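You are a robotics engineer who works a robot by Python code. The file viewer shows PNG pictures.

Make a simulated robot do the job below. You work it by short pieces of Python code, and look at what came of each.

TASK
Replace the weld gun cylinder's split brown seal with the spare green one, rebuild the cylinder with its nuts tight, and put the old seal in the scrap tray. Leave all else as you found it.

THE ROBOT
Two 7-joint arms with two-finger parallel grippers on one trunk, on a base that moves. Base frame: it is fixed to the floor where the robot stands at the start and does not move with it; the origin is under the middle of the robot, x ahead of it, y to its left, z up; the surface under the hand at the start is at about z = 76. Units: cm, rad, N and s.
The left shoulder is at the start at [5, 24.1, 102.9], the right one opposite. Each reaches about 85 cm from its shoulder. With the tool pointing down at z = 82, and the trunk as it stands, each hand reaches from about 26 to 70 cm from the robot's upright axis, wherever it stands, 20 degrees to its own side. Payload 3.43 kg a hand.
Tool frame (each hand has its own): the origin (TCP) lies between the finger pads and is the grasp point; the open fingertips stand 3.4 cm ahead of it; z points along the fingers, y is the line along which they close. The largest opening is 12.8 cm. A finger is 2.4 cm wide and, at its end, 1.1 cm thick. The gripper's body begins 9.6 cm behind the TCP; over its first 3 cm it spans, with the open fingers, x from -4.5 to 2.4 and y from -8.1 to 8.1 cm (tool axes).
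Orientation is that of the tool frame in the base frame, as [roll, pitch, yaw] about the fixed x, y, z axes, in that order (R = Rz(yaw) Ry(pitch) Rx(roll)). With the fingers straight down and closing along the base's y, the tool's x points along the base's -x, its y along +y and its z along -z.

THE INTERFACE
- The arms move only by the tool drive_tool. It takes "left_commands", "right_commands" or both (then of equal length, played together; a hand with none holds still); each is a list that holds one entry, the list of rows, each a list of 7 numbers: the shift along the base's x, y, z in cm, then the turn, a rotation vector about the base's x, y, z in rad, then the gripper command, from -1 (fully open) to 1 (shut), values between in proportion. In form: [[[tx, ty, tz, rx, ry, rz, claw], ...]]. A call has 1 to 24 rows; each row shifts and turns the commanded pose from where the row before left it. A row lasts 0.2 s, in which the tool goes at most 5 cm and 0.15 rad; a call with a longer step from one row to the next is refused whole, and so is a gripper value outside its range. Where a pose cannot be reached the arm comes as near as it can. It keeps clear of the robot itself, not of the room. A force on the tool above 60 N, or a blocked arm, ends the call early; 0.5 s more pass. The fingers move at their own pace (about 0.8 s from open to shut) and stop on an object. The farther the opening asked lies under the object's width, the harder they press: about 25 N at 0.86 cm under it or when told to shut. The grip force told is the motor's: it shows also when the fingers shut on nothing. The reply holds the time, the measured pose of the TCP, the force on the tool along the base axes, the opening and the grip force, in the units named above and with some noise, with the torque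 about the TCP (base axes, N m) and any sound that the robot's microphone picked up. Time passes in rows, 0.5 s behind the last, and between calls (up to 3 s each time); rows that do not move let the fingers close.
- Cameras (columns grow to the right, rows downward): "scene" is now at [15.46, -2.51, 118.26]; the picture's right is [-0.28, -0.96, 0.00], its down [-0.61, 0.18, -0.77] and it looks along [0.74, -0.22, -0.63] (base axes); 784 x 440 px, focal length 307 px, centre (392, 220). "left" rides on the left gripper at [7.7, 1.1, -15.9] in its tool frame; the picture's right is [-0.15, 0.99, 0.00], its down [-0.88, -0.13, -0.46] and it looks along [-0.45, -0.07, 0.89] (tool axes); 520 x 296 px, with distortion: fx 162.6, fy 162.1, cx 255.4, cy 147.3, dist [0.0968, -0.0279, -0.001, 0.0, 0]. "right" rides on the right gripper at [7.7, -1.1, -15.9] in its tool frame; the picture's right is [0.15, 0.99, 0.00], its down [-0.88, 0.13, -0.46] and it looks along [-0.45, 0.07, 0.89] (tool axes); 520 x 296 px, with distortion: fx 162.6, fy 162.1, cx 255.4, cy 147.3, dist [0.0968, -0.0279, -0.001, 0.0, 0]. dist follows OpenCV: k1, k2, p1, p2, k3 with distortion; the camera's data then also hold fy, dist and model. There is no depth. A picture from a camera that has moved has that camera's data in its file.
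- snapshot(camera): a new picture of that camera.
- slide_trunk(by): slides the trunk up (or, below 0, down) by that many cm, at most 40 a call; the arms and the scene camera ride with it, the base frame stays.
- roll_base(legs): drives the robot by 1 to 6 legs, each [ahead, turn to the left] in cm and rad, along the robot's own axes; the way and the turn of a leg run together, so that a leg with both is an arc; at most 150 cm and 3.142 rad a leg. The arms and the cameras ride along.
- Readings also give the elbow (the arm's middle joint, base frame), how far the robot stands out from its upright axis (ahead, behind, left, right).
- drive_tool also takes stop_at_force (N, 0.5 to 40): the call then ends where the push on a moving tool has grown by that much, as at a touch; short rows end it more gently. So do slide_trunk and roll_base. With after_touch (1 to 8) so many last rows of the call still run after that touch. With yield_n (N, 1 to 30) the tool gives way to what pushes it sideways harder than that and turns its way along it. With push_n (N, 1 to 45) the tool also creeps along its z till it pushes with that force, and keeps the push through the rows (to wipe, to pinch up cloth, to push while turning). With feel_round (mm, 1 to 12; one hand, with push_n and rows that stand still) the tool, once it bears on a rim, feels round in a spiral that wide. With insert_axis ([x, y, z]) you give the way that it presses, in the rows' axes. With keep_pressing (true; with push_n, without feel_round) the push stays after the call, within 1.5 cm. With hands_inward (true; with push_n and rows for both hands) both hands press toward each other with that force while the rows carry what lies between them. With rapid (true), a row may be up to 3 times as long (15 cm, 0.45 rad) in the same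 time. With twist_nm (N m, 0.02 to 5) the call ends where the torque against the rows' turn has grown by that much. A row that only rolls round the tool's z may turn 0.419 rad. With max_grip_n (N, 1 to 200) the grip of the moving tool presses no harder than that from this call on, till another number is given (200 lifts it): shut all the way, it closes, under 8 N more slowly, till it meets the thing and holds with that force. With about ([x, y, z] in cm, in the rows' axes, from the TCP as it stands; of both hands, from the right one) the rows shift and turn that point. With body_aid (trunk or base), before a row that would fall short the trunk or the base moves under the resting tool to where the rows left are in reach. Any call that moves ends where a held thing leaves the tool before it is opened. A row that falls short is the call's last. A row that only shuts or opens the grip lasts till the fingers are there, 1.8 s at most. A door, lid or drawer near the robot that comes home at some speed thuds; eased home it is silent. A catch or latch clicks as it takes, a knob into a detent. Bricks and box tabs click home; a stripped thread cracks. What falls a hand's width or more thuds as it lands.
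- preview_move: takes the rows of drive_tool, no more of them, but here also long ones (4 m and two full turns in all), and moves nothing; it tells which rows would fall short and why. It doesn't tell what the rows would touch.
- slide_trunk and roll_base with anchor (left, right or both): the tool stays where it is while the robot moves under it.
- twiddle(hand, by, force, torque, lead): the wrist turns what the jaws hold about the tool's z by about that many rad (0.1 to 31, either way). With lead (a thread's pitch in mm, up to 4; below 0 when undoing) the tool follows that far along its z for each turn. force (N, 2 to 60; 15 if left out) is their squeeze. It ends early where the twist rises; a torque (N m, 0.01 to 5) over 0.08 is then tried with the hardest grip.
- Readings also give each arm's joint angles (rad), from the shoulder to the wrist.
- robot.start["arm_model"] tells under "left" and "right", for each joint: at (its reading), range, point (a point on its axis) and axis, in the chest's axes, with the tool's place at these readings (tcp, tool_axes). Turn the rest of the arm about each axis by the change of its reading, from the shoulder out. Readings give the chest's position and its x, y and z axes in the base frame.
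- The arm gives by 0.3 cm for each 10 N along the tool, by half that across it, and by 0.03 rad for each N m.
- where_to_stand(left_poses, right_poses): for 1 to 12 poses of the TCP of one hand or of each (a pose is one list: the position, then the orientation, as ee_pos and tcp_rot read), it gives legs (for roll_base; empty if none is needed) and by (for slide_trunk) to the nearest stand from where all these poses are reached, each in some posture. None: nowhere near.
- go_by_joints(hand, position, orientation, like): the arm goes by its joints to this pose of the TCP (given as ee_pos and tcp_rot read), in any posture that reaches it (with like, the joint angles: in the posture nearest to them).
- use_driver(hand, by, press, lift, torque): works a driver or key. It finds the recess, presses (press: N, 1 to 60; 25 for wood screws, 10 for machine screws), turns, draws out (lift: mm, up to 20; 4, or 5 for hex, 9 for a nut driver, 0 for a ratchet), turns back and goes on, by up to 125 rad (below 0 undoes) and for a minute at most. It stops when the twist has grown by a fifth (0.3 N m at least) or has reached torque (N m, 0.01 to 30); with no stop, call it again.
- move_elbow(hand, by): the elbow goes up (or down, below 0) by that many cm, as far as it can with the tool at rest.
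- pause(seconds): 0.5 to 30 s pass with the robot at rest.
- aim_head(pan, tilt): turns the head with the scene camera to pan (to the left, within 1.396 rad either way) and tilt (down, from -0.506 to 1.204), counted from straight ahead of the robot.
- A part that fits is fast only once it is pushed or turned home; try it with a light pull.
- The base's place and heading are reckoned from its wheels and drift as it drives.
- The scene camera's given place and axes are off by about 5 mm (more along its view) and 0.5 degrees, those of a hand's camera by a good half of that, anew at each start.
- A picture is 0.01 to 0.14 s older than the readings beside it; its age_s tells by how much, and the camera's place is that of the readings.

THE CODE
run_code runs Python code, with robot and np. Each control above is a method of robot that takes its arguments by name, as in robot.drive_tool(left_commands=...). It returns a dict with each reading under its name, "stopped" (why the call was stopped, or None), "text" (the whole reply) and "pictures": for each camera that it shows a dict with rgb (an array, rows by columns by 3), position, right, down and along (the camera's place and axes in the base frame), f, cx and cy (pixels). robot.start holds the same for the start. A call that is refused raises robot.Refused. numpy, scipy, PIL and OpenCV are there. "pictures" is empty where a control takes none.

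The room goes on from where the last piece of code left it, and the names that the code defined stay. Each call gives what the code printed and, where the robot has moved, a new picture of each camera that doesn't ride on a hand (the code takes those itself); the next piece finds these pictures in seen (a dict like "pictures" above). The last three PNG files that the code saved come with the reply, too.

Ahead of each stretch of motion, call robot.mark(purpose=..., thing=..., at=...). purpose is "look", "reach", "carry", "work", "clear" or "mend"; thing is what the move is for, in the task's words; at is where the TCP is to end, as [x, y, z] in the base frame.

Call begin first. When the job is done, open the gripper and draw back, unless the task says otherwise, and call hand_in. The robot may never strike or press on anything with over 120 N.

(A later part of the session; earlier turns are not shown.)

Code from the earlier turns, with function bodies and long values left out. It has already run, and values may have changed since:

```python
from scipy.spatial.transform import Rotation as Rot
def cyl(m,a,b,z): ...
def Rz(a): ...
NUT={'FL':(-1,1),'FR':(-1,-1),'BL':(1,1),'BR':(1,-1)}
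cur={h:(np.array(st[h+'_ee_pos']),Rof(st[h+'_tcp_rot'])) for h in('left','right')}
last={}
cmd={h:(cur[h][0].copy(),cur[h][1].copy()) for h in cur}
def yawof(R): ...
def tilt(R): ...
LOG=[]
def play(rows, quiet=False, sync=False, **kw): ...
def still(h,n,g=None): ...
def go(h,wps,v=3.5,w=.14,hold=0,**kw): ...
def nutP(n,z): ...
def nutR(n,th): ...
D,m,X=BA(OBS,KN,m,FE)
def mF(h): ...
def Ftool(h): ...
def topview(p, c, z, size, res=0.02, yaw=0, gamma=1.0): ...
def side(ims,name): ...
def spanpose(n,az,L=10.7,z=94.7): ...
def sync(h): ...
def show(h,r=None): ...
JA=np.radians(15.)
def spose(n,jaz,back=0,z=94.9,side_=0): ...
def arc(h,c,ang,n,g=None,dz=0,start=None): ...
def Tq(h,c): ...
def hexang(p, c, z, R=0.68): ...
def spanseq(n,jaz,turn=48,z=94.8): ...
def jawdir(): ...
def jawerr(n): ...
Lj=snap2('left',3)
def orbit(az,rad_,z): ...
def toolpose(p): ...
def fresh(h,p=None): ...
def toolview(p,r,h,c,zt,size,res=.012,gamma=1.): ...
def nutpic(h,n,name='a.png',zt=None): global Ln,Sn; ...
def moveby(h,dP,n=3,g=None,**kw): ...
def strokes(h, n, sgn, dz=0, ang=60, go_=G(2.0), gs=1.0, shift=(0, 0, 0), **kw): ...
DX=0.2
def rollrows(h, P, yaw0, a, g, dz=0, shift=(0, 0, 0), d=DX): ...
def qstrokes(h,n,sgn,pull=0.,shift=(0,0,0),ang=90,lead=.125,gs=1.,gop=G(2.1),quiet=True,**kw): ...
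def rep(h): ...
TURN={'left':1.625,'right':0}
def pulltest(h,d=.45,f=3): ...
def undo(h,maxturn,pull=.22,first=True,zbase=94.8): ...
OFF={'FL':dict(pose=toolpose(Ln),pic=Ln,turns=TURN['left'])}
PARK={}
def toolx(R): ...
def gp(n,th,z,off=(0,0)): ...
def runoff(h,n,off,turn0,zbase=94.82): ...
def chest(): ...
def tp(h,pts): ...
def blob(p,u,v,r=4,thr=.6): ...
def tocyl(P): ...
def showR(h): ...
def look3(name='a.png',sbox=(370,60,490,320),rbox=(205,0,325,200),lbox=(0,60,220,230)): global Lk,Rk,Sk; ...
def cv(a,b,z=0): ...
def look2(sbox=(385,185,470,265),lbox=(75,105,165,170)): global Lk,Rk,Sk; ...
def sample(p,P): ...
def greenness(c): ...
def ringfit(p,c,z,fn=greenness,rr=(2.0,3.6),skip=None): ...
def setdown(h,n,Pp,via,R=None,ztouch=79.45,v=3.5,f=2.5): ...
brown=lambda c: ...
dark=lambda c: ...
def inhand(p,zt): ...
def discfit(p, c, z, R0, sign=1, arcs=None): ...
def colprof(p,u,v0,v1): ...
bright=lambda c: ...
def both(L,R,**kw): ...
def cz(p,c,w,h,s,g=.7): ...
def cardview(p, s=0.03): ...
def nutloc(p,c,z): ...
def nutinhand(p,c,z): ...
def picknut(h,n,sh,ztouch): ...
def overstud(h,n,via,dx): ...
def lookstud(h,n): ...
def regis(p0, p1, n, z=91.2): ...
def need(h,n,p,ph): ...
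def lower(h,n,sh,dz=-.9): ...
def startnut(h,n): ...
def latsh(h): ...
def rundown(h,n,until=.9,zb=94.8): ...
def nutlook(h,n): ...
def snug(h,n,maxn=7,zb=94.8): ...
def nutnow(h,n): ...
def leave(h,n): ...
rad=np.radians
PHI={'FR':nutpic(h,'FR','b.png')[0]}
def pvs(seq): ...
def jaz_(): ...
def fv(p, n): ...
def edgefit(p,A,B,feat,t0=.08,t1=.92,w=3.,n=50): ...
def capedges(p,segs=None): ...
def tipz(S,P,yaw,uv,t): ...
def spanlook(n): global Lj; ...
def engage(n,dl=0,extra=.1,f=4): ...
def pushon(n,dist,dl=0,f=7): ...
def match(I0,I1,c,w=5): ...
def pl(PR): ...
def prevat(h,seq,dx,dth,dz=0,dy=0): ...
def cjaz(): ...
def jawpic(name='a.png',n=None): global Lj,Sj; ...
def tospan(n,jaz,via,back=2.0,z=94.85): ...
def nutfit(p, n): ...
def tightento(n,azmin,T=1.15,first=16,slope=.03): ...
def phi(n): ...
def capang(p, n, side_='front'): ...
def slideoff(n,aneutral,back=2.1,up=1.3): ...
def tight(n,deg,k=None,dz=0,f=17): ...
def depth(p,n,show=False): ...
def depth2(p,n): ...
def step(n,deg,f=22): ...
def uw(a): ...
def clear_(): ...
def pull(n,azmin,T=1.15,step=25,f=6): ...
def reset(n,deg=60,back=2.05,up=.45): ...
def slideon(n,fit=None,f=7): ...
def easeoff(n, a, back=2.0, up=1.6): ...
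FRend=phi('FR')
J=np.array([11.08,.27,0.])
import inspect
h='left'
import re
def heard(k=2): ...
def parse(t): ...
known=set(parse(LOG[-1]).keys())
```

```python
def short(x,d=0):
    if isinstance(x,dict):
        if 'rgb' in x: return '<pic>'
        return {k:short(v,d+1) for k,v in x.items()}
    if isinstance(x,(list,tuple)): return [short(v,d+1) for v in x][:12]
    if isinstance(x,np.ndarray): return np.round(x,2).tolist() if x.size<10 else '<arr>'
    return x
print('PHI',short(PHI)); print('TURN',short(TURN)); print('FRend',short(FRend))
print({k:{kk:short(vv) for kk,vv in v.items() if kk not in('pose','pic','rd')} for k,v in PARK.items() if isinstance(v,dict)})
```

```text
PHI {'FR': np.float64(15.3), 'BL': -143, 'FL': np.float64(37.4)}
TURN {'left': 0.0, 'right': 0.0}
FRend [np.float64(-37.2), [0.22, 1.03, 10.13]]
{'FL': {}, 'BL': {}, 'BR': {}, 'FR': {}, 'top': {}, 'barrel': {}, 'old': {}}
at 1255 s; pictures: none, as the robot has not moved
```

```python
for i,t in enumerate(LOG[:56]):
    d=parse(t)
    P=d['left_ee_pos'];R=Rot.from_euler('xyz',d['left_tcp_rot']).as_matrix();gap=float(d['left_finger_gap'])
    y=rad(yawof(R));N=P+Rz(y)@J
    nn=min(NUT,key=lambda k:np.linalg.norm((N-nutP(k,0))[:2]));dist=np.linalg.norm((N-nutP(nn,0))[:2])
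    if dist>3: continue
    F=d.get('left_mean force',d['left_force']);dd=(P-nutP(nn,0))/100
    T=(d['left_moment'][2]+dd[0]*F[1]-dd[1]*F[0])
    az=(yawof(R)+15-np.degrees(m['psi'])+180)%360-180
    print(i,'t%.0f'%d['time_s'],nn,'d%.1f'%dist,'az %.1f'%az,'T %.2f'%T,'z%.2f'%P[2],'STOP' if 'stop' in t.lower() else '')
print('--- run on')
for i,t in enumerate(LOG):
    if not 170<=i<=252: continue
    d=parse(t)
    for hh in('left','right'):
        P=d[hh+'_ee_pos'];nn=min(NUT,key=lambda k:np.linalg.norm((P-nutP(k,0))[:2]));dist=np.linalg.norm((P-nutP(nn,0))[:2])
        if dist<1.5 and P[2]<97.5:
            R=Rot.from_euler('xyz',d[hh+'_tcp_rot']).as_matrix();F=d.get(hh+'_mean force',d[hh+'_force'])
            print(i,'t%.1f'%d['time_s'],hh[0],nn,'yaw %.0f'%((yawof(R)-np.degrees(m['psi']))%360),'z%.2f'%P[2],'Fz%.1f'%F[2],'Mz%.2f'%d[hh+'_moment'][2],'g%.2f'%d[hh+'_finger_gap'],'STOP' if 'stop' in t.lower() else '')
```

```text
3 t14 BR d2.5 az -40.9 T -0.22 z94.68 
4 t14 BR d2.0 az -36.1 T -0.21 z94.62 
5 t15 BR d1.7 az -31.7 T -0.19 z94.62 
9 t26 BR d2.1 az -24.3 T -0.05 z94.66 
13 t40 FL d2.3 az -60.1 T 0.04 z95.07 
14 t43 FL d0.1 az -60.2 T -0.03 z94.84 
15 t45 FL d0.2 az -57.3 T -0.06 z94.72 
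16 t46 FL d0.1 az -54.8 T -0.97 z94.86 
17 t47 FL d0.1 az -53.5 T -1.01 z94.76 
18 t48 FL d0.1 az -52.3 T -1.01 z94.85 
19 t49 FL d0.2 az -51.2 T -1.07 z94.87 
20 t50 FL d0.2 az -50.0 T -1.00 z94.89 
21 t51 FL d0.1 az -45.0 T -0.83 z94.85 
22 t53 FL d0.1 az -39.7 T -0.55 z94.84 
23 t54 FL d0.1 az -27.0 T 0.00 z94.88 
24 t56 FL d0.0 az -12.5 T 0.02 z94.84 
25 t57 FL d1.9 az -12.1 T 0.03 z94.79 
26 t59 FR d2.2 az 0.1 T 0.03 z94.88 
27 t61 FR d0.0 az -0.0 T 0.06 z94.77 
28 t63 FR d0.2 az 8.0 T -1.00 z94.74 
29 t66 FR d0.2 az 37.8 T -0.03 z94.76 
30 t68 FR d2.0 az 38.1 T -0.01 z96.65 
31 t72 BR d1.9 az -119.6 T -0.07 z95.02 
32 t74 BR d0.1 az -119.6 T 0.03 z94.59 
33 t78 BR d0.1 az -89.6 T -0.03 z94.70 
34 t79 BR d0.6 az -89.9 T -0.14 z96.76 
35 t82 BL d2.0 az -59.8 T -0.03 z95.00 
36 t84 BL d0.2 az -59.7 T 0.01 z94.55 
37 t88 BL d0.1 az -21.5 T -0.08 z94.55 
38 t89 BL d2.1 az -21.6 T -0.06 z94.69 
--- run on
182 t599.7 r FR yaw 90 z95.94 Fz-0.4 Mz0.01 g1.23 
183 t602.0 r FR yaw 90 z95.45 Fz0.3 Mz-0.01 g1.22 STOP
184 t603.5 r FR yaw 360 z95.37 Fz3.4 Mz0.00 g1.25 
185 t611.0 r FR yaw 360 z95.24 Fz2.7 Mz0.02 g1.25 
186 t619.0 r FR yaw 360 z95.20 Fz-1.3 Mz-0.03 g1.25 
187 t626.9 r FR yaw 0 z95.47 Fz0.5 Mz-0.02 g1.24 
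188 t634.1 r FR yaw 0 z95.26 Fz2.0 Mz0.01 g1.24 
189 t640.9 r FR yaw 360 z95.12 Fz2.9 Mz0.03 g1.24 
190 t647.9 r FR yaw 0 z94.98 Fz-0.0 Mz0.01 g1.21 
191 t655.1 r FR yaw 360 z94.94 Fz1.7 Mz-0.01 g1.22 
192 t662.3 r FR yaw 360 z94.97 Fz2.4 Mz0.01 g1.22 
193 t666.3 r FR yaw 0 z94.86 Fz-0.1 Mz-0.01 g1.39 
194 t669.9 r FR yaw 0 z94.89 Fz0.4 Mz-0.02 g1.23 
195 t673.7 r FR yaw 0 z94.82 Fz2.8 Mz0.06 g1.36 
196 t677.7 r FR yaw 0 z94.76 Fz0.7 Mz0.06 g1.23 
197 t681.6 r FR yaw 11 z94.81 Fz-0.1 Mz0.06 g1.24 STOP
198 t688.3 r FR yaw 11 z97.43 Fz1.2 Mz0.02 g2.59 
202 t698.4 r BR yaw 180 z96.09 Fz-0.2 Mz0.02 g1.23 
203 t701.3 r BR yaw 180 z95.37 Fz0.0 Mz0.04 g1.23 STOP
204 t705.3 r BR yaw 90 z95.36 Fz2.8 Mz0.01 g1.23 
205 t713.0 r BR yaw 90 z95.20 Fz2.2 Mz0.04 g1.23 
206 t720.0 r BR yaw 90 z95.00 Fz0.4 Mz0.00 g1.23 
207 t726.9 r BR yaw 90 z95.05 Fz-0.1 Mz-0.03 g1.23 
208 t734.0 r BR yaw 90 z95.02 Fz-0.1 Mz0.00 g1.23 
209 t741.0 r BR yaw 90 z94.99 Fz-0.0 Mz0.00 g1.23 
210 t748.0 r BR yaw 90 z94.93 Fz-0.3 Mz-0.01 g1.23 
211 t755.0 r BR yaw 90 z94.88 Fz0.2 Mz-0.03 g1.23 
212 t762.2 r BR yaw 90 z94.89 Fz0.7 Mz0.07 g1.24 
213 t769.0 r BR yaw 90 z94.80 Fz0.7 Mz0.11 g1.21 
214 t774.0 r BR yaw 132 z94.76 Fz-0.3 Mz-0.11 g1.21 STOP
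215 t777.5 r BR yaw 132 z97.37 Fz-0.2 Mz0.02 g2.65 
220 t789.4 l BL yaw 270 z96.00 Fz-0.3 Mz-0.02 g1.22 
221 t792.2 l BL yaw 270 z95.27 Fz-0.2 Mz-0.01 g1.22 STOP
222 t794.0 l BL yaw 180 z95.04 Fz2.1 Mz0.02 g1.22 
223 t800.9 l BL yaw 180 z94.99 Fz2.9 Mz0.03 g1.22 
224 t809.2 l BL yaw 180 z95.00 Fz0.2 Mz-0.02 g1.22 
225 t817.5 l BL yaw 180 z95.02 Fz0.5 Mz-0.01 g1.22 
226 t825.7 l BL yaw 180 z94.89 Fz0.0 Mz-0.02 g1.22 
227 t834.1 l BL yaw 180 z94.89 Fz0.0 Mz0.02 g1.22 
228 t849.2 l BL yaw 181 z94.78 Fz0.1 Mz-0.01 g1.22 
229 t857.2 l BL yaw 180 z94.88 Fz2.7 Mz0.08 g1.22 
230 t864.2 l BL yaw 180 z94.55 Fz2.4 Mz0.04 g1.22 
231 t871.4 l BL yaw 181 z94.51 Fz2.9 Mz0.11 g1.23 
232 t876.5 l BL yaw 186 z94.52 Fz-0.1 Mz-0.07 g1.22 STOP
233 t881.8 l BL yaw 186 z97.26 Fz-0.1 Mz-0.01 g2.64 
238 t893.5 l FL yaw 0 z96.28 Fz-0.4 Mz-0.02 g1.22 
239 t897.1 l FL yaw 0 z95.22 Fz0.2 Mz0.00 g1.22 STOP
240 t903.0 l FL yaw 270 z95.17 Fz2.4 Mz0.01 g1.22 
241 t914.9 l FL yaw 270 z95.11 Fz2.6 Mz-0.01 g1.22 
242 t923.3 l FL yaw 270 z94.96 Fz2.3 Mz0.01 g1.22 
243 t931.4 l FL yaw 270 z94.88 Fz-0.2 Mz-0.01 g1.22 
244 t940.1 l FL yaw 270 z94.92 Fz0.1 Mz-0.01 g1.22 
245 t948.2 l FL yaw 270 z94.99 Fz0.1 Mz0.00 g1.22 
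246 t963.5 l FL yaw 270 z94.80 Fz0.1 Mz0.00 g1.22 
247 t972.0 l FL yaw 270 z94.76 Fz-0.0 Mz-0.01 g1.22 
248 t981.0 l FL yaw 270 z94.87 Fz-0.1 Mz-0.02 g1.22 
249 t990.3 l FL yaw 270 z94.92 Fz2.0 Mz0.02 g1.23 
250 t995.9 l FL yaw 278 z94.77 Fz0.4 Mz-0.09 g1.22 STOP
251 t999.4 l FL yaw 278 z97.44 Fz0.6 Mz0.02 g2.63
at 1255 s; pictures: none, as the robot has not moved
```

```python
def step2(n,deg,inw=.2,f=11):
    y=np.radians(yawof(cmd[h][1]));c=cmd[h][0]+Rz(y)@J;k=max(2,int(round(abs(deg)/2.5)))
    rows=arc(h,c,-np.radians(deg),k)
    d=nutP(n,0)-cur[h][0];d[2]=0;d/=np.linalg.norm(d)
    for rw in rows:
        rw[0]+=d[0]*inw/k; rw[1]+=d[1]*inw/k
    r=play({h:rows+still(h,3,1.)},quiet=True,stop_at_force=f)
    T=-Tq(h,nutP(n,0));print(f"jaw az {jaz_():.1f} T {T:.2f}",end=' ');showR(h)
    jawpic('a.png');fresh(h,Lj);print('nut',phi(n),heard());return r
r=step2('FR',14,.2,9)
```

```text
jaw az -40.9 T 1.41 t1256.6 l cyl[-10.56   5.1   95.21] dP[0. 0. 0.] dR[0. 0. 0.] Fcyl[-5.38 -4.09  1.1 ] Mcyl[-0.09 -0.02  0.66] gap1.47 gf25.3 stopped in row 6 (left hand): the force on the tool changed by as much as was as {'text': "time_s: 1256.6\nleft_ee_pos: [42.32, -6.61, 95.21]\nleft_tcp_rot: [3.09, -0.007, -1.215]\nleft_force: [-6.2, -2.7, 1.1]\nleft_moment: [-0.09, 0.0, 0.66]\nleft_finger_gap: 1.47\nleft_grip_force: 25.3\nleft_joint angles: [2.15, 0.702, -1.649, 2.086, -1.007, 1.576, 0.695]\nleft_elbow: [51.53, 22.75, 116.57]\nright_ee_pos: [41.43, -33.27, 97.88]\nright_tcp_rot: [-3.14, 0.0, 2.897]\nright_force: [0.1, 0.1, 0.9]\nright_moment: [-0.03, 0.05, 0.0]\nright_finger_gap: 5.06\nright_grip_force: 0.0\nright_joint angles: [1.958, 0.469, -1.515, 1.543, -1.225, 1.806, -2.304]\nright_elbow: [16.3, -47.85, 114.04]\nleft joints allow a turn about the tool's z of: [3.84, -2.967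]\ntrunk travel left (down, up): [-20.1, 20.0]\nrobot x, y, heading: [7.58, -0.76, -0.535]\nstands out: [50.4, 28.0, 48.6, 42.6]\nchest position: [7.78, -0.74, 103.04]\nchest axes: [[0.8614, -0.508, 0.0003], [0.508, 0.8614, 0.0004], [-0.0005, -0.0002, 1.0]]\nhead pan, tilt: [0.0, 0.721]\nstopped in row 6 (left hand): the force on the tool changed by as much as was asked; the commanded pose now lies on the row's line, as far along as the tool got", 'time_s': 1256.6, 'left_ee_pos': [42.32, -6.61, 95.21], 'left_tcp_rot': [3.09, -0.007, -1.215], 'left_force': [-6.2, -2.7, 1.1], 'left_moment': [-0.09, 0.0, 0.66], 'left_finger_gap': 1.47, 'left_grip_force': 25.3, 'left_joint angles': [2.15, 0.702, -1.649, 2.086, -1.007, 1.576, 0.695], 'left_elbow': [51.53, 22.75, 116.57], 'right_ee_pos': [41.43, -33.27, 97.88], 'right_tcp_rot': [-3.14, 0.0, 2.897], 'right_force': [0.1, 0.1, 0.9], 'right_moment': [-0.03, 0.05, 0.0], 'right_finger_gap': 5.06, 'right_grip_force': 0.0, 'right_joint angles': [1.958, 0.469, -1.515, 1.543, -1.225, 1.806, -2.304], 'right_elbow': [16.3, -47.85, 114.04], 'trunk travel left (down, up)': [-20.1, 20.0], 'robot x, y, heading': [7.58, -0.76, -0.535], 'stands out': [50.4, 28.0, 48.6, 42.6], 'chest position': [7.78, -0.74, 103.04], 'chest axes': [[0.8614, -0.508, 0.0003], [0.508, 0.8614, 0.0004], [-0.0005, -0.0002, 1.0]], 'head pan, tilt': [0.0, 0.721]}
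nut (np.float64(-32.4), array([0.16, 1.17, 8.55])) []
at 1257 s; pictures: scene, a.png
```

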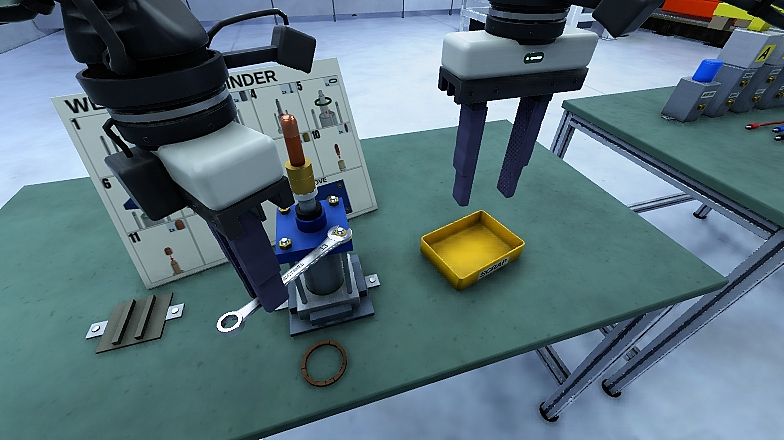

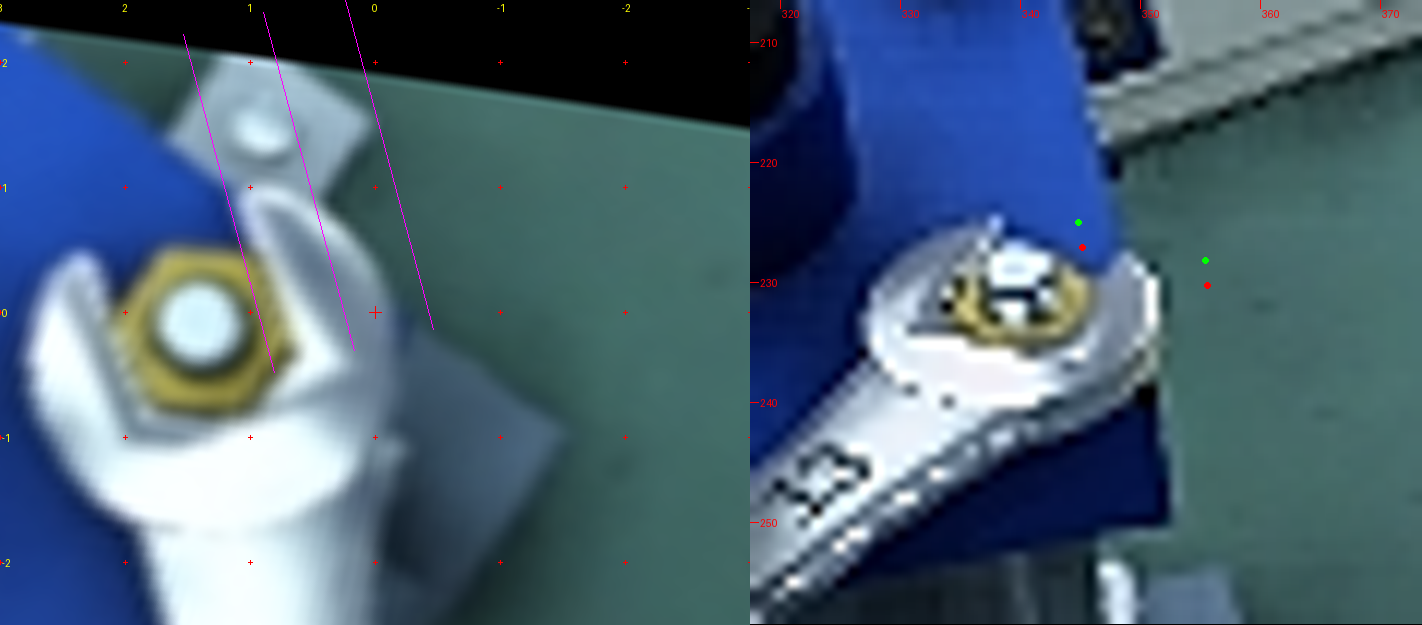

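```python
r=step2('FR',7,.15,39)
```

```text
jaw az -48.0 T 4.19 t1257.9 l cyl[-10.26   5.16  95.42] dP[-0.95 -0.54  0.21] dR[-1.27  1.48 -0.13] Fcyl[-26.79 -18.82  -0.47] Mcyl[-0.48  0.77  0.61] gap1.77 gf24.9  {'text': "time_s: 1257.9\nleft_ee_pos: [42.62, -6.62, 95.42]\nleft_tcp_rot: [3.057, -0.015, -1.339]\nleft_force: [-29.0, -12.8, -1.5]\nleft_mean force: [-30.49, -11.93, -0.47]\nleft_moment: [-0.28, 0.86, 0.61]\nleft_finger_gap: 1.77\nleft_grip_force: 24.9\nleft_joint angles: [2.114, 0.73, -1.628, 2.066, -1.002, 1.585, 0.543]\nleft_elbow: [52.1, 23.37, 115.43]\nright_ee_pos: [41.22, -33.58, 97.9]\nright_tcp_rot: [3.141, 0.002, 2.895]\nright_force: [-0.2, 0.4, 0.3]\nright_mean force: [0.23, 0.11, -0.24]\nright_moment: [-0.01, 0.02, 0.02]\nright_finger_gap: 5.06\nright_grip_force: 0.0\nright_joint angles: [1.958, 0.469, -1.515, 1.543, -1.225, 1.806, -2.304]\nright_elbow: [16.23, -47.73, 113.76]\nleft joints allow a turn about the tool's z of: [3.665, -2.967]\ntrunk travel left (down, up): [-20.1, 20.0]\nrobot x, y, heading: [7.54, -0.78, -0.537]\nstands out: [50.2, 28.0, 49.0, 42.8]\nchest position: [7.62, -0.79, 102.99]\nchest axes: [[0.8612, -0.5083, 0.002], [0.5083, 0.8612, 0.0027], [-0.0031, -0.0013, 1.0]]\nhead pan, tilt: [0.0, 0.721]", 'time_s': 1257.9, 'left_ee_pos': [42.62, -6.62, 95.42], 'left_tcp_rot': [3.057, -0.015, -1.339], 'left_force': [-29.0, -12.8, -1.5], 'left_moment': [-0.28, 0.86, 0.61], 'left_finger_gap': 1.77, 'left_grip_force': 24.9, 'left_joint angles': [2.114, 0.73, -1.628, 2.066, -1.002, 1.585, 0.543], 'left_elbow': [52.1, 23.37, 115.43], 'right_ee_pos': [41.22, -33.58, 97.9], 'right_tcp_rot': [3.141, 0.002, 2.895], 'right_force': [-0.2, 0.4, 0.3], 'right_moment': [-0.01, 0.02, 0.02], 'right_finger_gap': 5.06, 'right_grip_force': 0.0, 'right_joint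 angles': [1.958, 0.469, -1.515, 1.543, -1.225, 1.806, -2.304], 'right_elbow': [16.23, -47.73, 113.76], 'trunk travel left (down, up)': [-20.1, 20.0], 'robot x, y, heading': [7.54, -0.78, -0.537], 'stands out': [50.2, 28.0, 49.0, 42.8], 'chest position': [7.62, -0.79, 102.99], 'chest axes': [[0.8612, -0.5083, 0.002], [0.5083, 0.8612, 0.0027], [-0.0031, -0.0013, 1.0]], 'head pan, tilt': [0.0, 0.721]}
nut (np.float64(-33.4), array([ 0.17,  2.49, 14.53])) []
at 1258 s; pictures: scene, a.png
```

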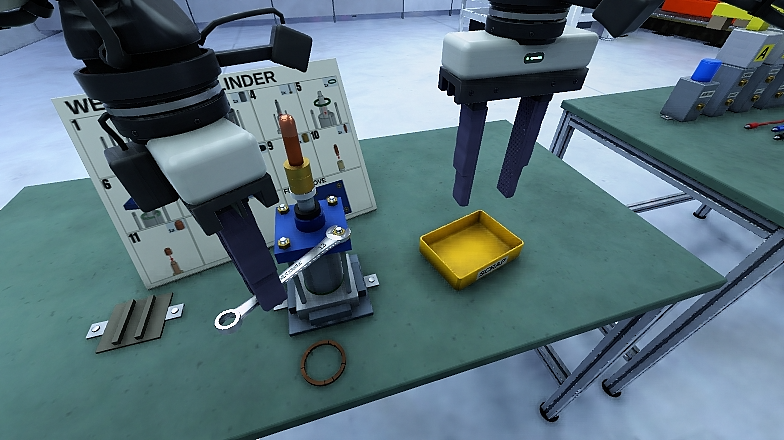

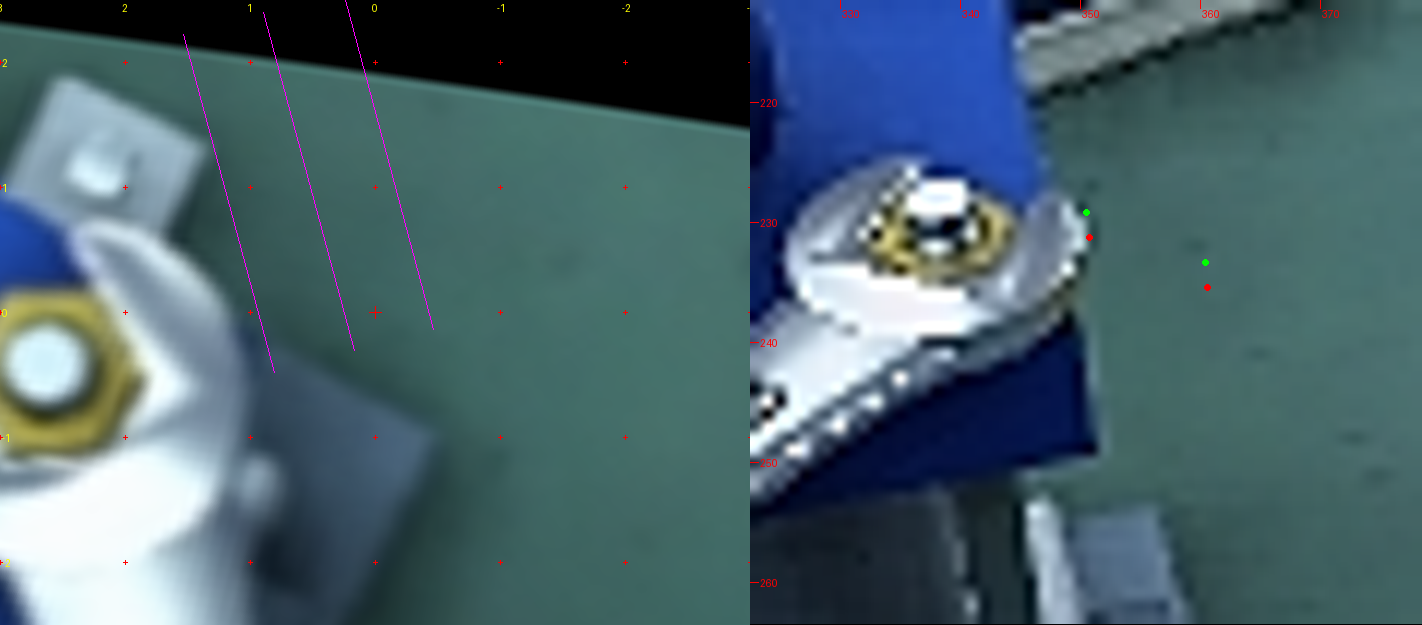

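```python
def shove(n,s,dyaw,k=4,f=16):
    rr=cur[h][0]-nutP(n,0);rr[2]=0;rr/=np.linalg.norm(rr);t=np.array([rr[1],-rr[0],0])
    r=play({h:[list(t*s/k)+[0,0,rad(dyaw)/k,1.]]*k+still(h,3,1.)},quiet=True,stop_at_force=f)
    T=-Tq(h,nutP(n,0));print(f"jaw az {jaz_():.1f} T {T:.2f} F {np.linalg.norm(mF(h)):.1f}",'stopped' if r['stopped'] else '',tocyl(cur[h][0]),'gap',last[h+'_finger_gap'])
    jawpic('a.png');fresh(h,Lj);print('nut',phi(n),heard());return T
T=shove('FR',.5,4)
```

```text
jaw az -44.3 T 4.24 F 33.1  [-10.02   5.51  95.36] gap 1.52
nut (np.float64(-35.3), array([0.17, 1.33, 8.93])) []
at 1260 s; pictures: scene, a.png
```

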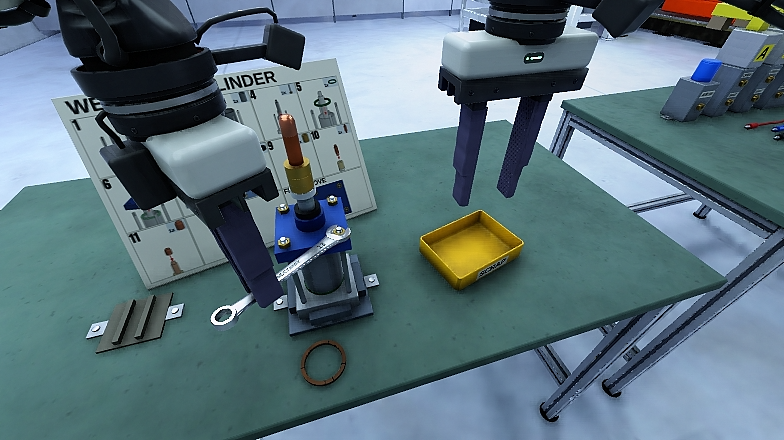

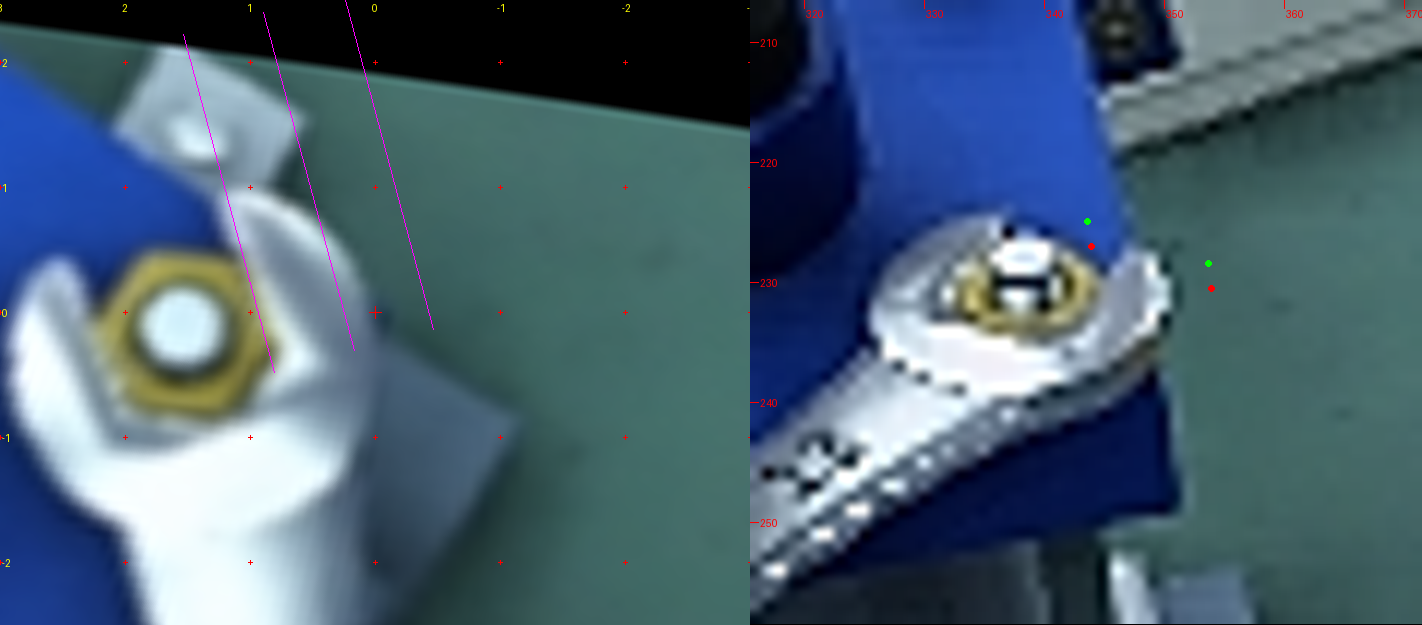

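```python
T=shove('FR',.9,-3.5,k=5,f=15)
```

```text
jaw az -47.5 T 4.58 F 36.3  [-9.39  5.92 95.45] gap 1.53
nut (np.float64(-38.2), array([0.18, 1.34, 9.2 ])) []
at 1261 s; pictures: scene, a.png
```

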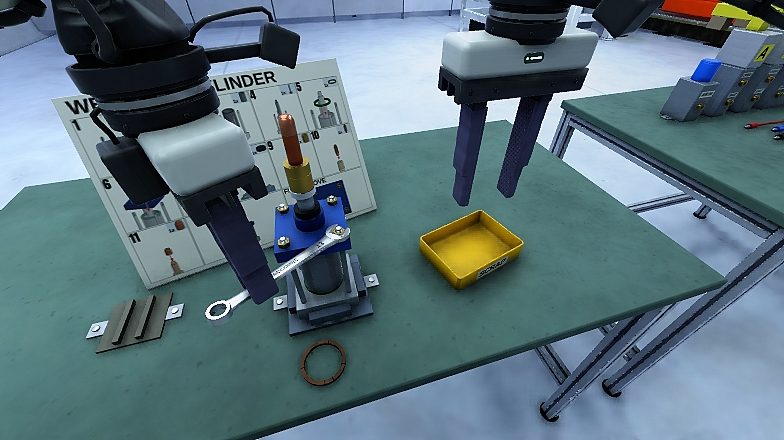

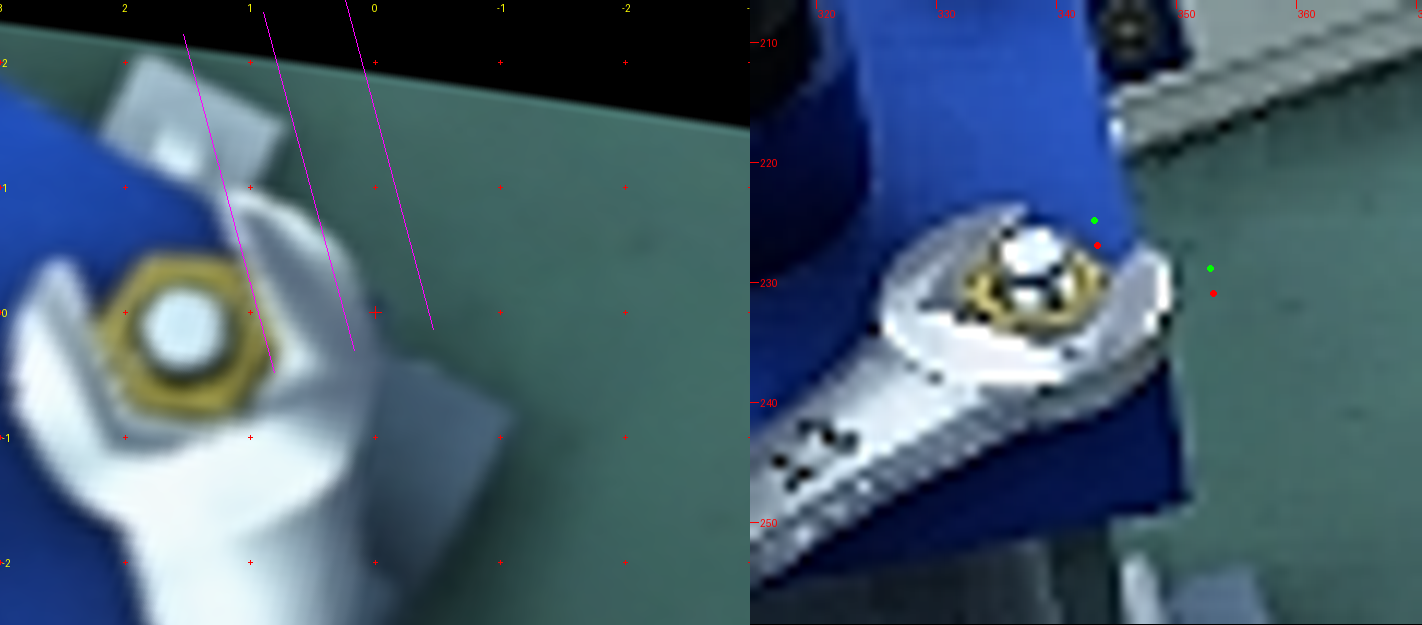

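```python
from collections import Counter
cnt=Counter();where={}
for i,t in enumerate(LOG):
    for ln in t.split('\n'):
        k=ln.split(': ')[0]
        if k in known or k in('right_mean force','left_mean force'): continue
        key=re.sub(r'[-\d.]+','#',ln)[:150];cnt[key]+=1;where.setdefault(key,[]).append(i)
for k,v in cnt.items(): print(v,k,where[k][:12])
print('cmd az %.1f'%cjaz(),tocyl(cmd[h][0]),'cur',tocyl(cur[h][0]))
```

```text
27 stopped in row # (left hand): the force on the tool changed by as much as was asked; the commanded pose now lies on the row's line, as far along as th [1, 11, 50, 58, 77, 133, 139, 142, 146, 152, 159, 163]
92 right joints allow a turn about the tool's z of: [#, #] [80, 81, 82, 83, 84, 85, 86, 87, 88, 89, 90, 91]
6 stopped in row # (right hand): the force on the tool changed by as much as was asked; the commanded pose now lies on the row's line, as far along as t [96, 114, 173, 174, 183, 203]
2 stopped in row # (right hand): the torque grew by the amount asked; the commanded pose is now the measured one [197, 214]
2 stopped in row # (left hand): the torque grew by the amount asked; the commanded pose is now the measured one [232, 250]
cmd az -47.4 [-8.21  6.57 95.21] cur [-9.53  5.94 95.57]
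at 1261 s; pictures: none, as the robot has not moved
```

```python
OFR=np.zeros(3)
P_,R_=spose('FR',21.2,0,95.1); OFR=cyl(m,-14.37,-4.69,95.1)-P_; OFR[2]=0; print('offset',OFR)
def toaz(n,az,o,f=45,z=95.22,back=0.):
    a0=cjaz();k=max(2,int(round(abs(az-a0)/3)));P0,R0=cmd[h];e0=P0-(spose(n,a0,back,z)[0]+o)
    rows=[];Pp=P0;ap=a0
    kk=min(k,4)
    for i in range(1,k+1):
        a=a0+(az-a0)*i/k;P=spose(n,a,back,z)[0]+o+e0*max(0,1-i/kk)
        rows.append(list(P-Pp)+[0,0,rad(a-ap),1.]);Pp=P;ap=a
    r=play({h:rows+still(h,3,1.)},quiet=True,**({'stop_at_force':f} if f<=40 else {}))
    T=-Tq(h,nutP(n,0));F=mF(h);rr=cur[h][0]-nutP(n,0);rr[2]=0;rr/=np.linalg.norm(rr)
    print(f"jaw az {jaz_():.1f} T {T:.2f} Frad {F@rr:.1f} Fz {F[2]:.1f}",'stopped' if r['stopped'] else '',tocyl(cur[h][0]),'gap',last[h+'_finger_gap'])
    jawpic('a.png');fresh(h,Lj);print('nut',phi(n),heard());return T
robot.mark(purpose='mend',thing='front right nut',at=[float(x) for x in spose('FR',-18,0,95.2)[0]])
T=toaz('FR',-18,OFR)
```

```text
offset [-0.06  0.1   0.  ]
jaw az -20.0 T -3.56 Frad -1.5 Fz 1.9  [-12.14   3.62  95.25] gap 1.41
nut (np.float64(-28.0), array([-0.26, -0.89, -8.02])) []
at 1264 s; pictures: scene, a.png
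```

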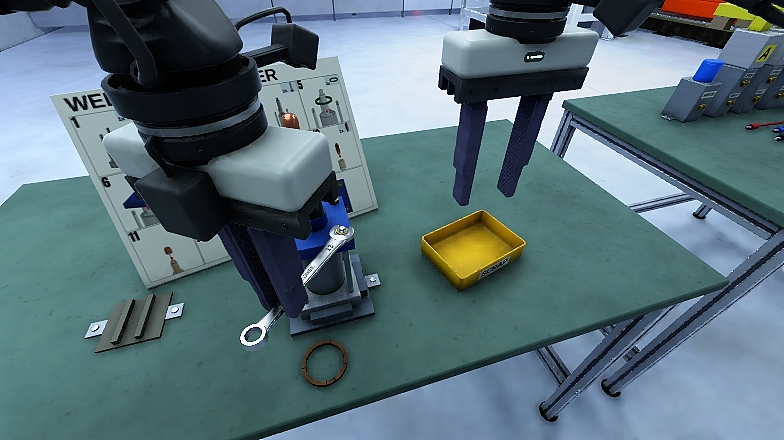

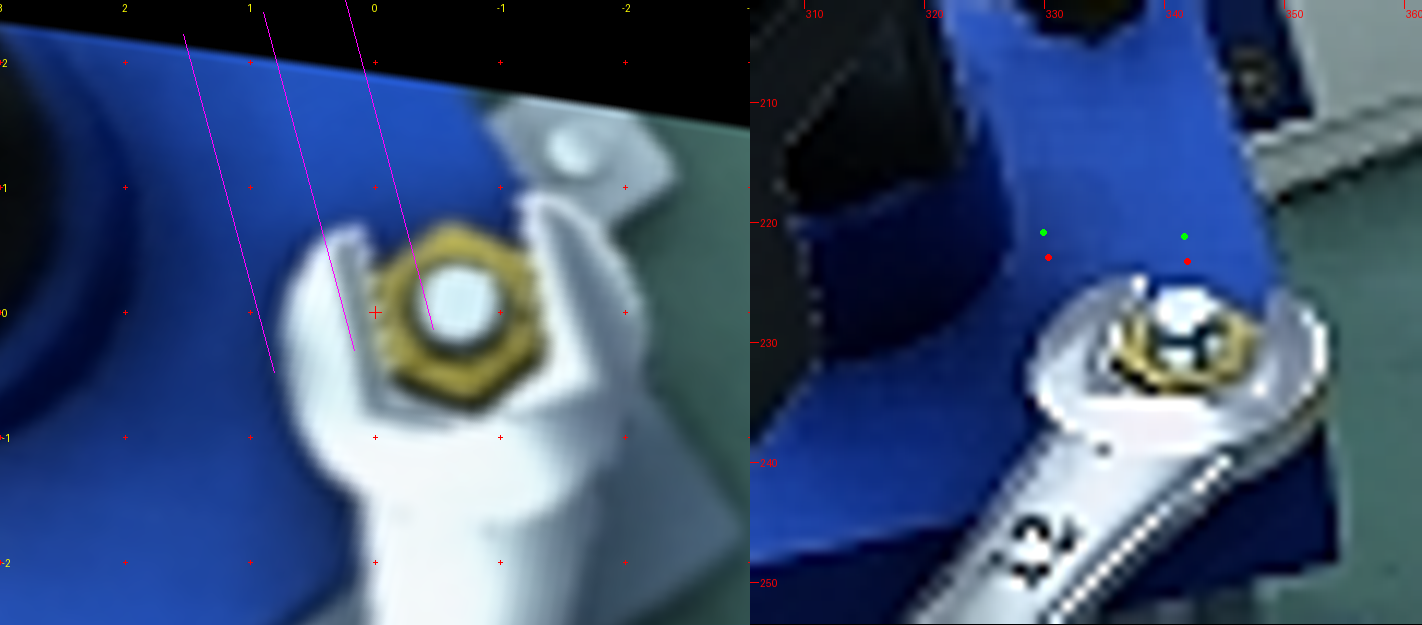

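```python
robot.mark(purpose='mend',thing='front right nut',at=[float(x) for x in spose('FR',25,0,95.2)[0]])
T=toaz('FR',4,OFR); T=toaz('FR',25,OFR)
```

```text
jaw az 1.9 T -3.09 Frad 0.6 Fz 2.0  [-13.98  -0.21  95.2 ] gap 1.39
nut (np.float64(-5.7), array([-0.19, -0.81, -7.66])) []
jaw az 22.8 T -2.80 Frad 2.1 Fz -0.5  [-14.41  -4.34  95.03] gap 1.36
nut (np.float64(15.5), array([-0.17, -0.75, -7.38])) []
at 1268 s; pictures: scene, a.png
```

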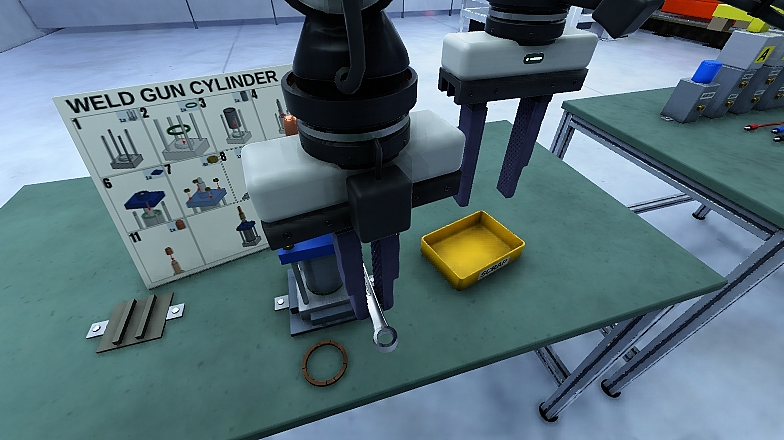

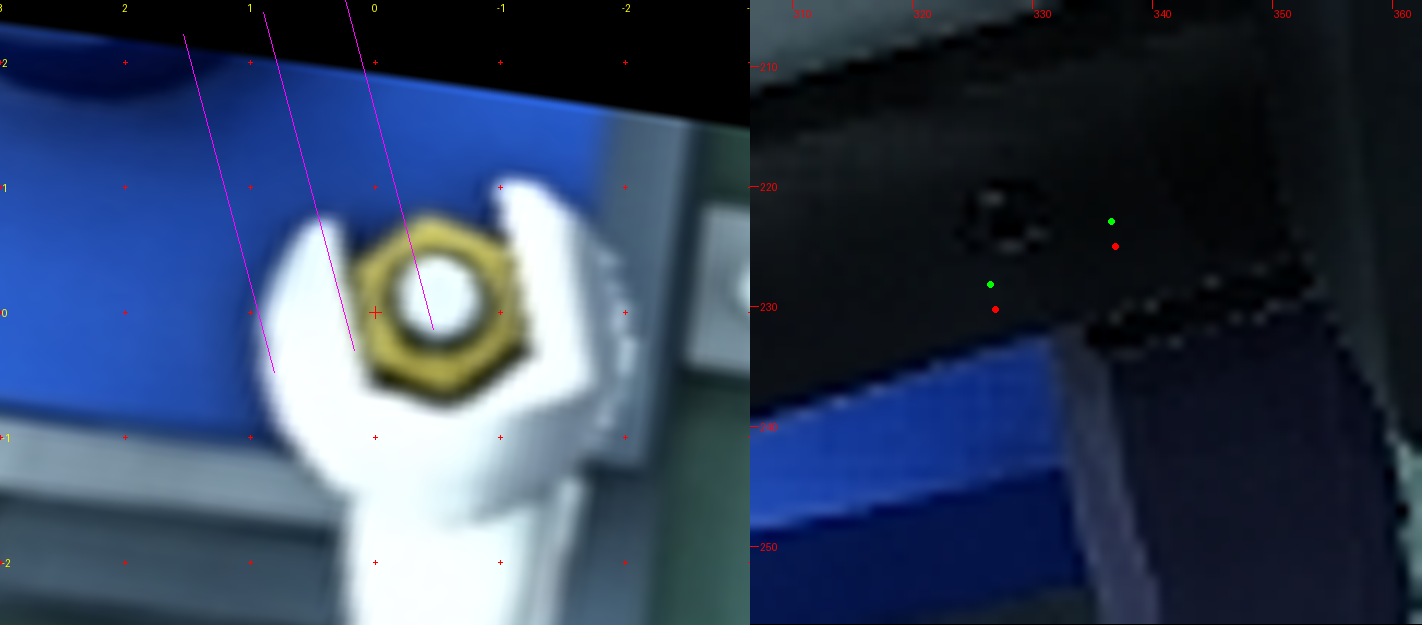

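```python
T=toaz('FR',14.0,OFR)
print(np.round(mF(h),1))
```

```text
jaw az 13.2 T -0.07 Frad 0.7 Fz -0.4  [-14.38  -3.06  95.06] gap 1.19
nut (np.float64(15.6), array([0.  , 0.04, 2.44])) []
[-0.4  1.2 -0.4]
at 1270 s; pictures: scene, a.png
```

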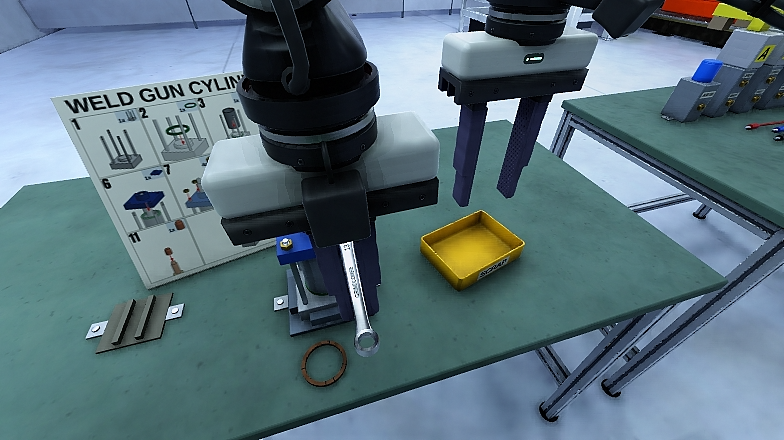

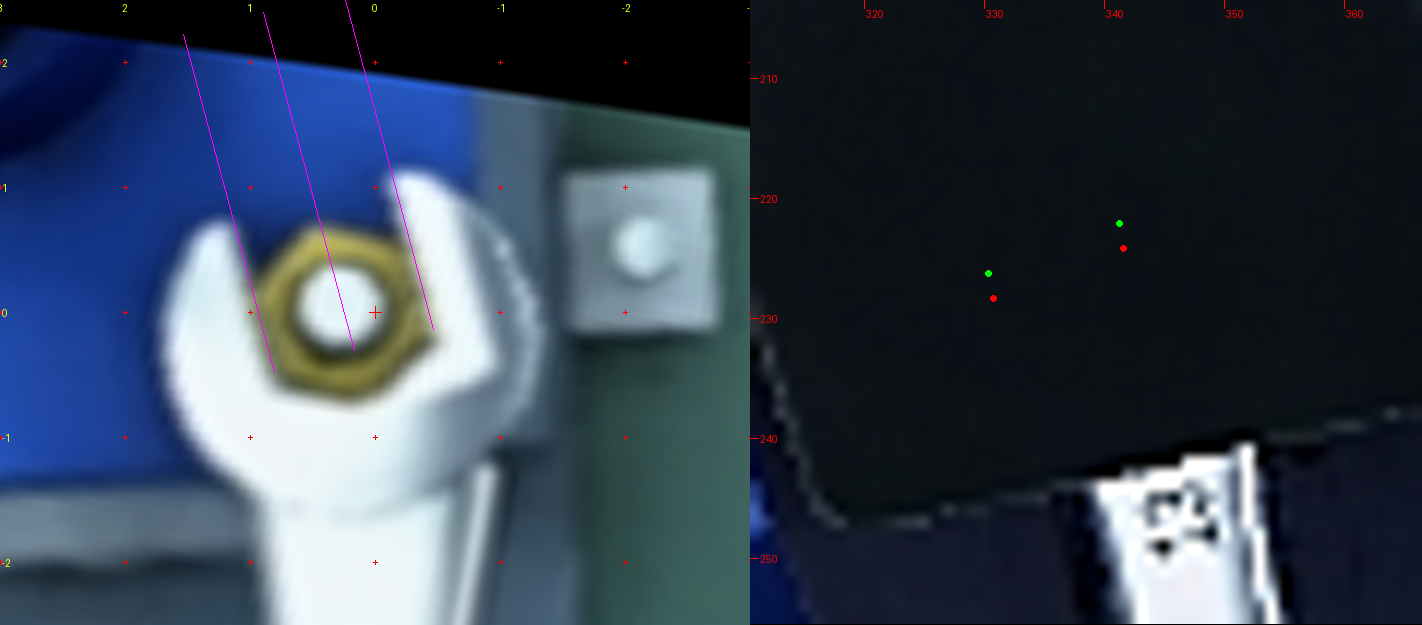

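```python
def reset2(n,a0,deg,o,back=2.05,up=.5,z=95.22):
    s=np.sign(deg)
    def sp(a,b,dz): Q,Rq=spose(n,a,b,z+dz);return Q+o,Rq,1.
    r=go(h,[sp(a0,0.05,0),sp(a0,1.3,.1),sp(a0+4*s,back+.2,up),sp(a0+deg/2,back+.35,up),sp(a0+deg-4*s,back+.15,up),sp(a0+deg,back,.15)],hold=2,quiet=True,v=2.5,stop_at_force=14)
    print('stopped' if r['stopped'] else '',tocyl(cur[h][0]),np.round(mF(h),1))
    spanlook(n);ft=nutfit(Lj,n);print(np.round(ft,2));return ft
robot.mark(purpose='mend',thing='front right nut',at=[float(x) for x in spose('FR',-45,2,95.3)[0]])
ft=reset2('FR',15.0,-60,OFR)
```

```text
[-10.56   7.91  95.39] [-0.1  0.3 -0.8]
cam [-10.72   7.83  95.58] jaw az -46.1 err [2.39 0.22]
[ 2.39 -0.03  3.36]
at 1277 s; pictures: scene, a.png
```

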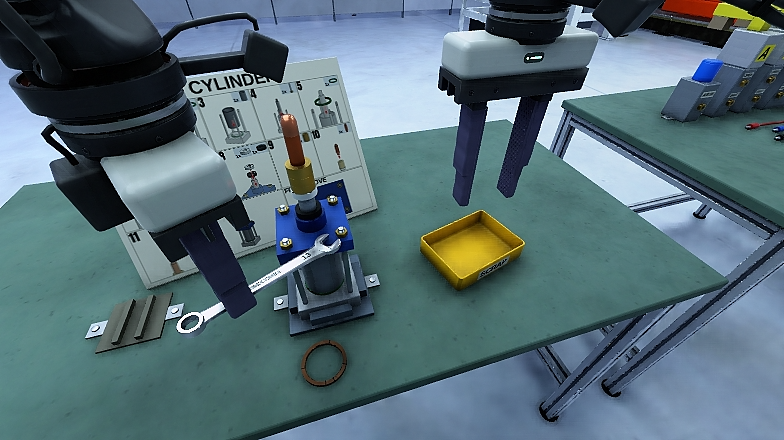

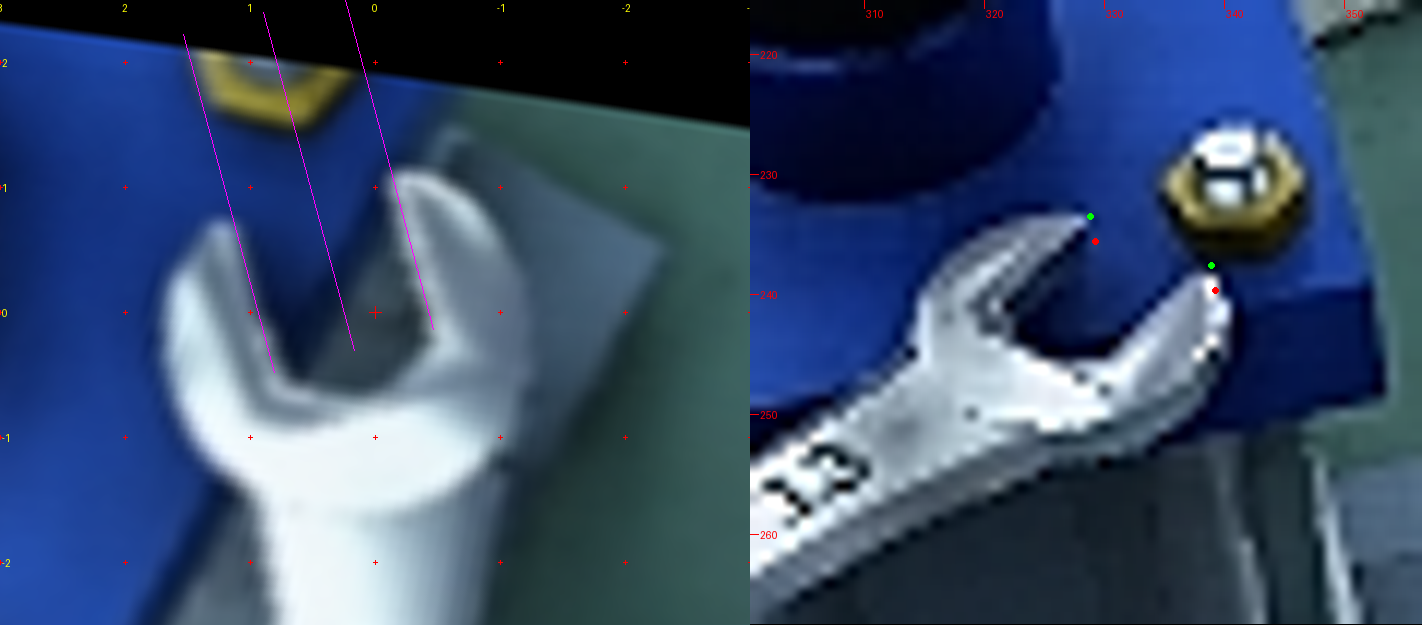

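```python
robot.mark(purpose='mend',thing='front right nut',at=[float(x) for x in spose('FR',10,0,95.2)[0]])
def slideon2(n,fit,f=7,dz=-.2):
    ah,lf,an=fit
    P,R=cmd[h];y=rad(yawof(cur[h][1]));N=P+Rz(y)@(J+Rz(JA)@[ah,lf,0]);y2=y+rad(an);d=np.array([np.cos(y2+JA),np.sin(y2+JA),0])
    R2=Rz(rad(an))@R;b0=1.65;P1=N-Rz(y2)@J-b0*d
    k=max(2,int(np.ceil(abs(an)/3)));rv=Rot.from_matrix(R2@R.T).as_rotvec()
    rows=[list((P1-P)/k)+list(rv/k)+[1.]]*k+[list(d*(b0+.0)/7+[0,0,dz/3*(i<3)])+[0,0,0,1.] for i in range(7)]
    r=play({h:rows},stop_at_force=f,quiet=True);print('stopped' if r['stopped'] else '',tocyl(cur[h][0]),np.round(mF(h),1))
    spanlook(n);ft=nutfit(Lj,n);print('nut in jaw',np.round(ft,2));return ft
ft=slideon2('FR',(2.37,-.02,2.0))
if abs(ft[0])<.3 and abs(ft[1])<.25:
    T=toaz('FR',-15,OFR); T=toaz('FR',10,OFR)
```

```text
stopped [-10.11   6.81  95.3 ] [-0.4  0.2 -0.3]
cam [-10.23   6.73  95.34] jaw az -43.9 err [1.18 0.18]
nut in jaw [1.25 0.04 0.26]
at 1278 s; pictures: scene, a.png
```

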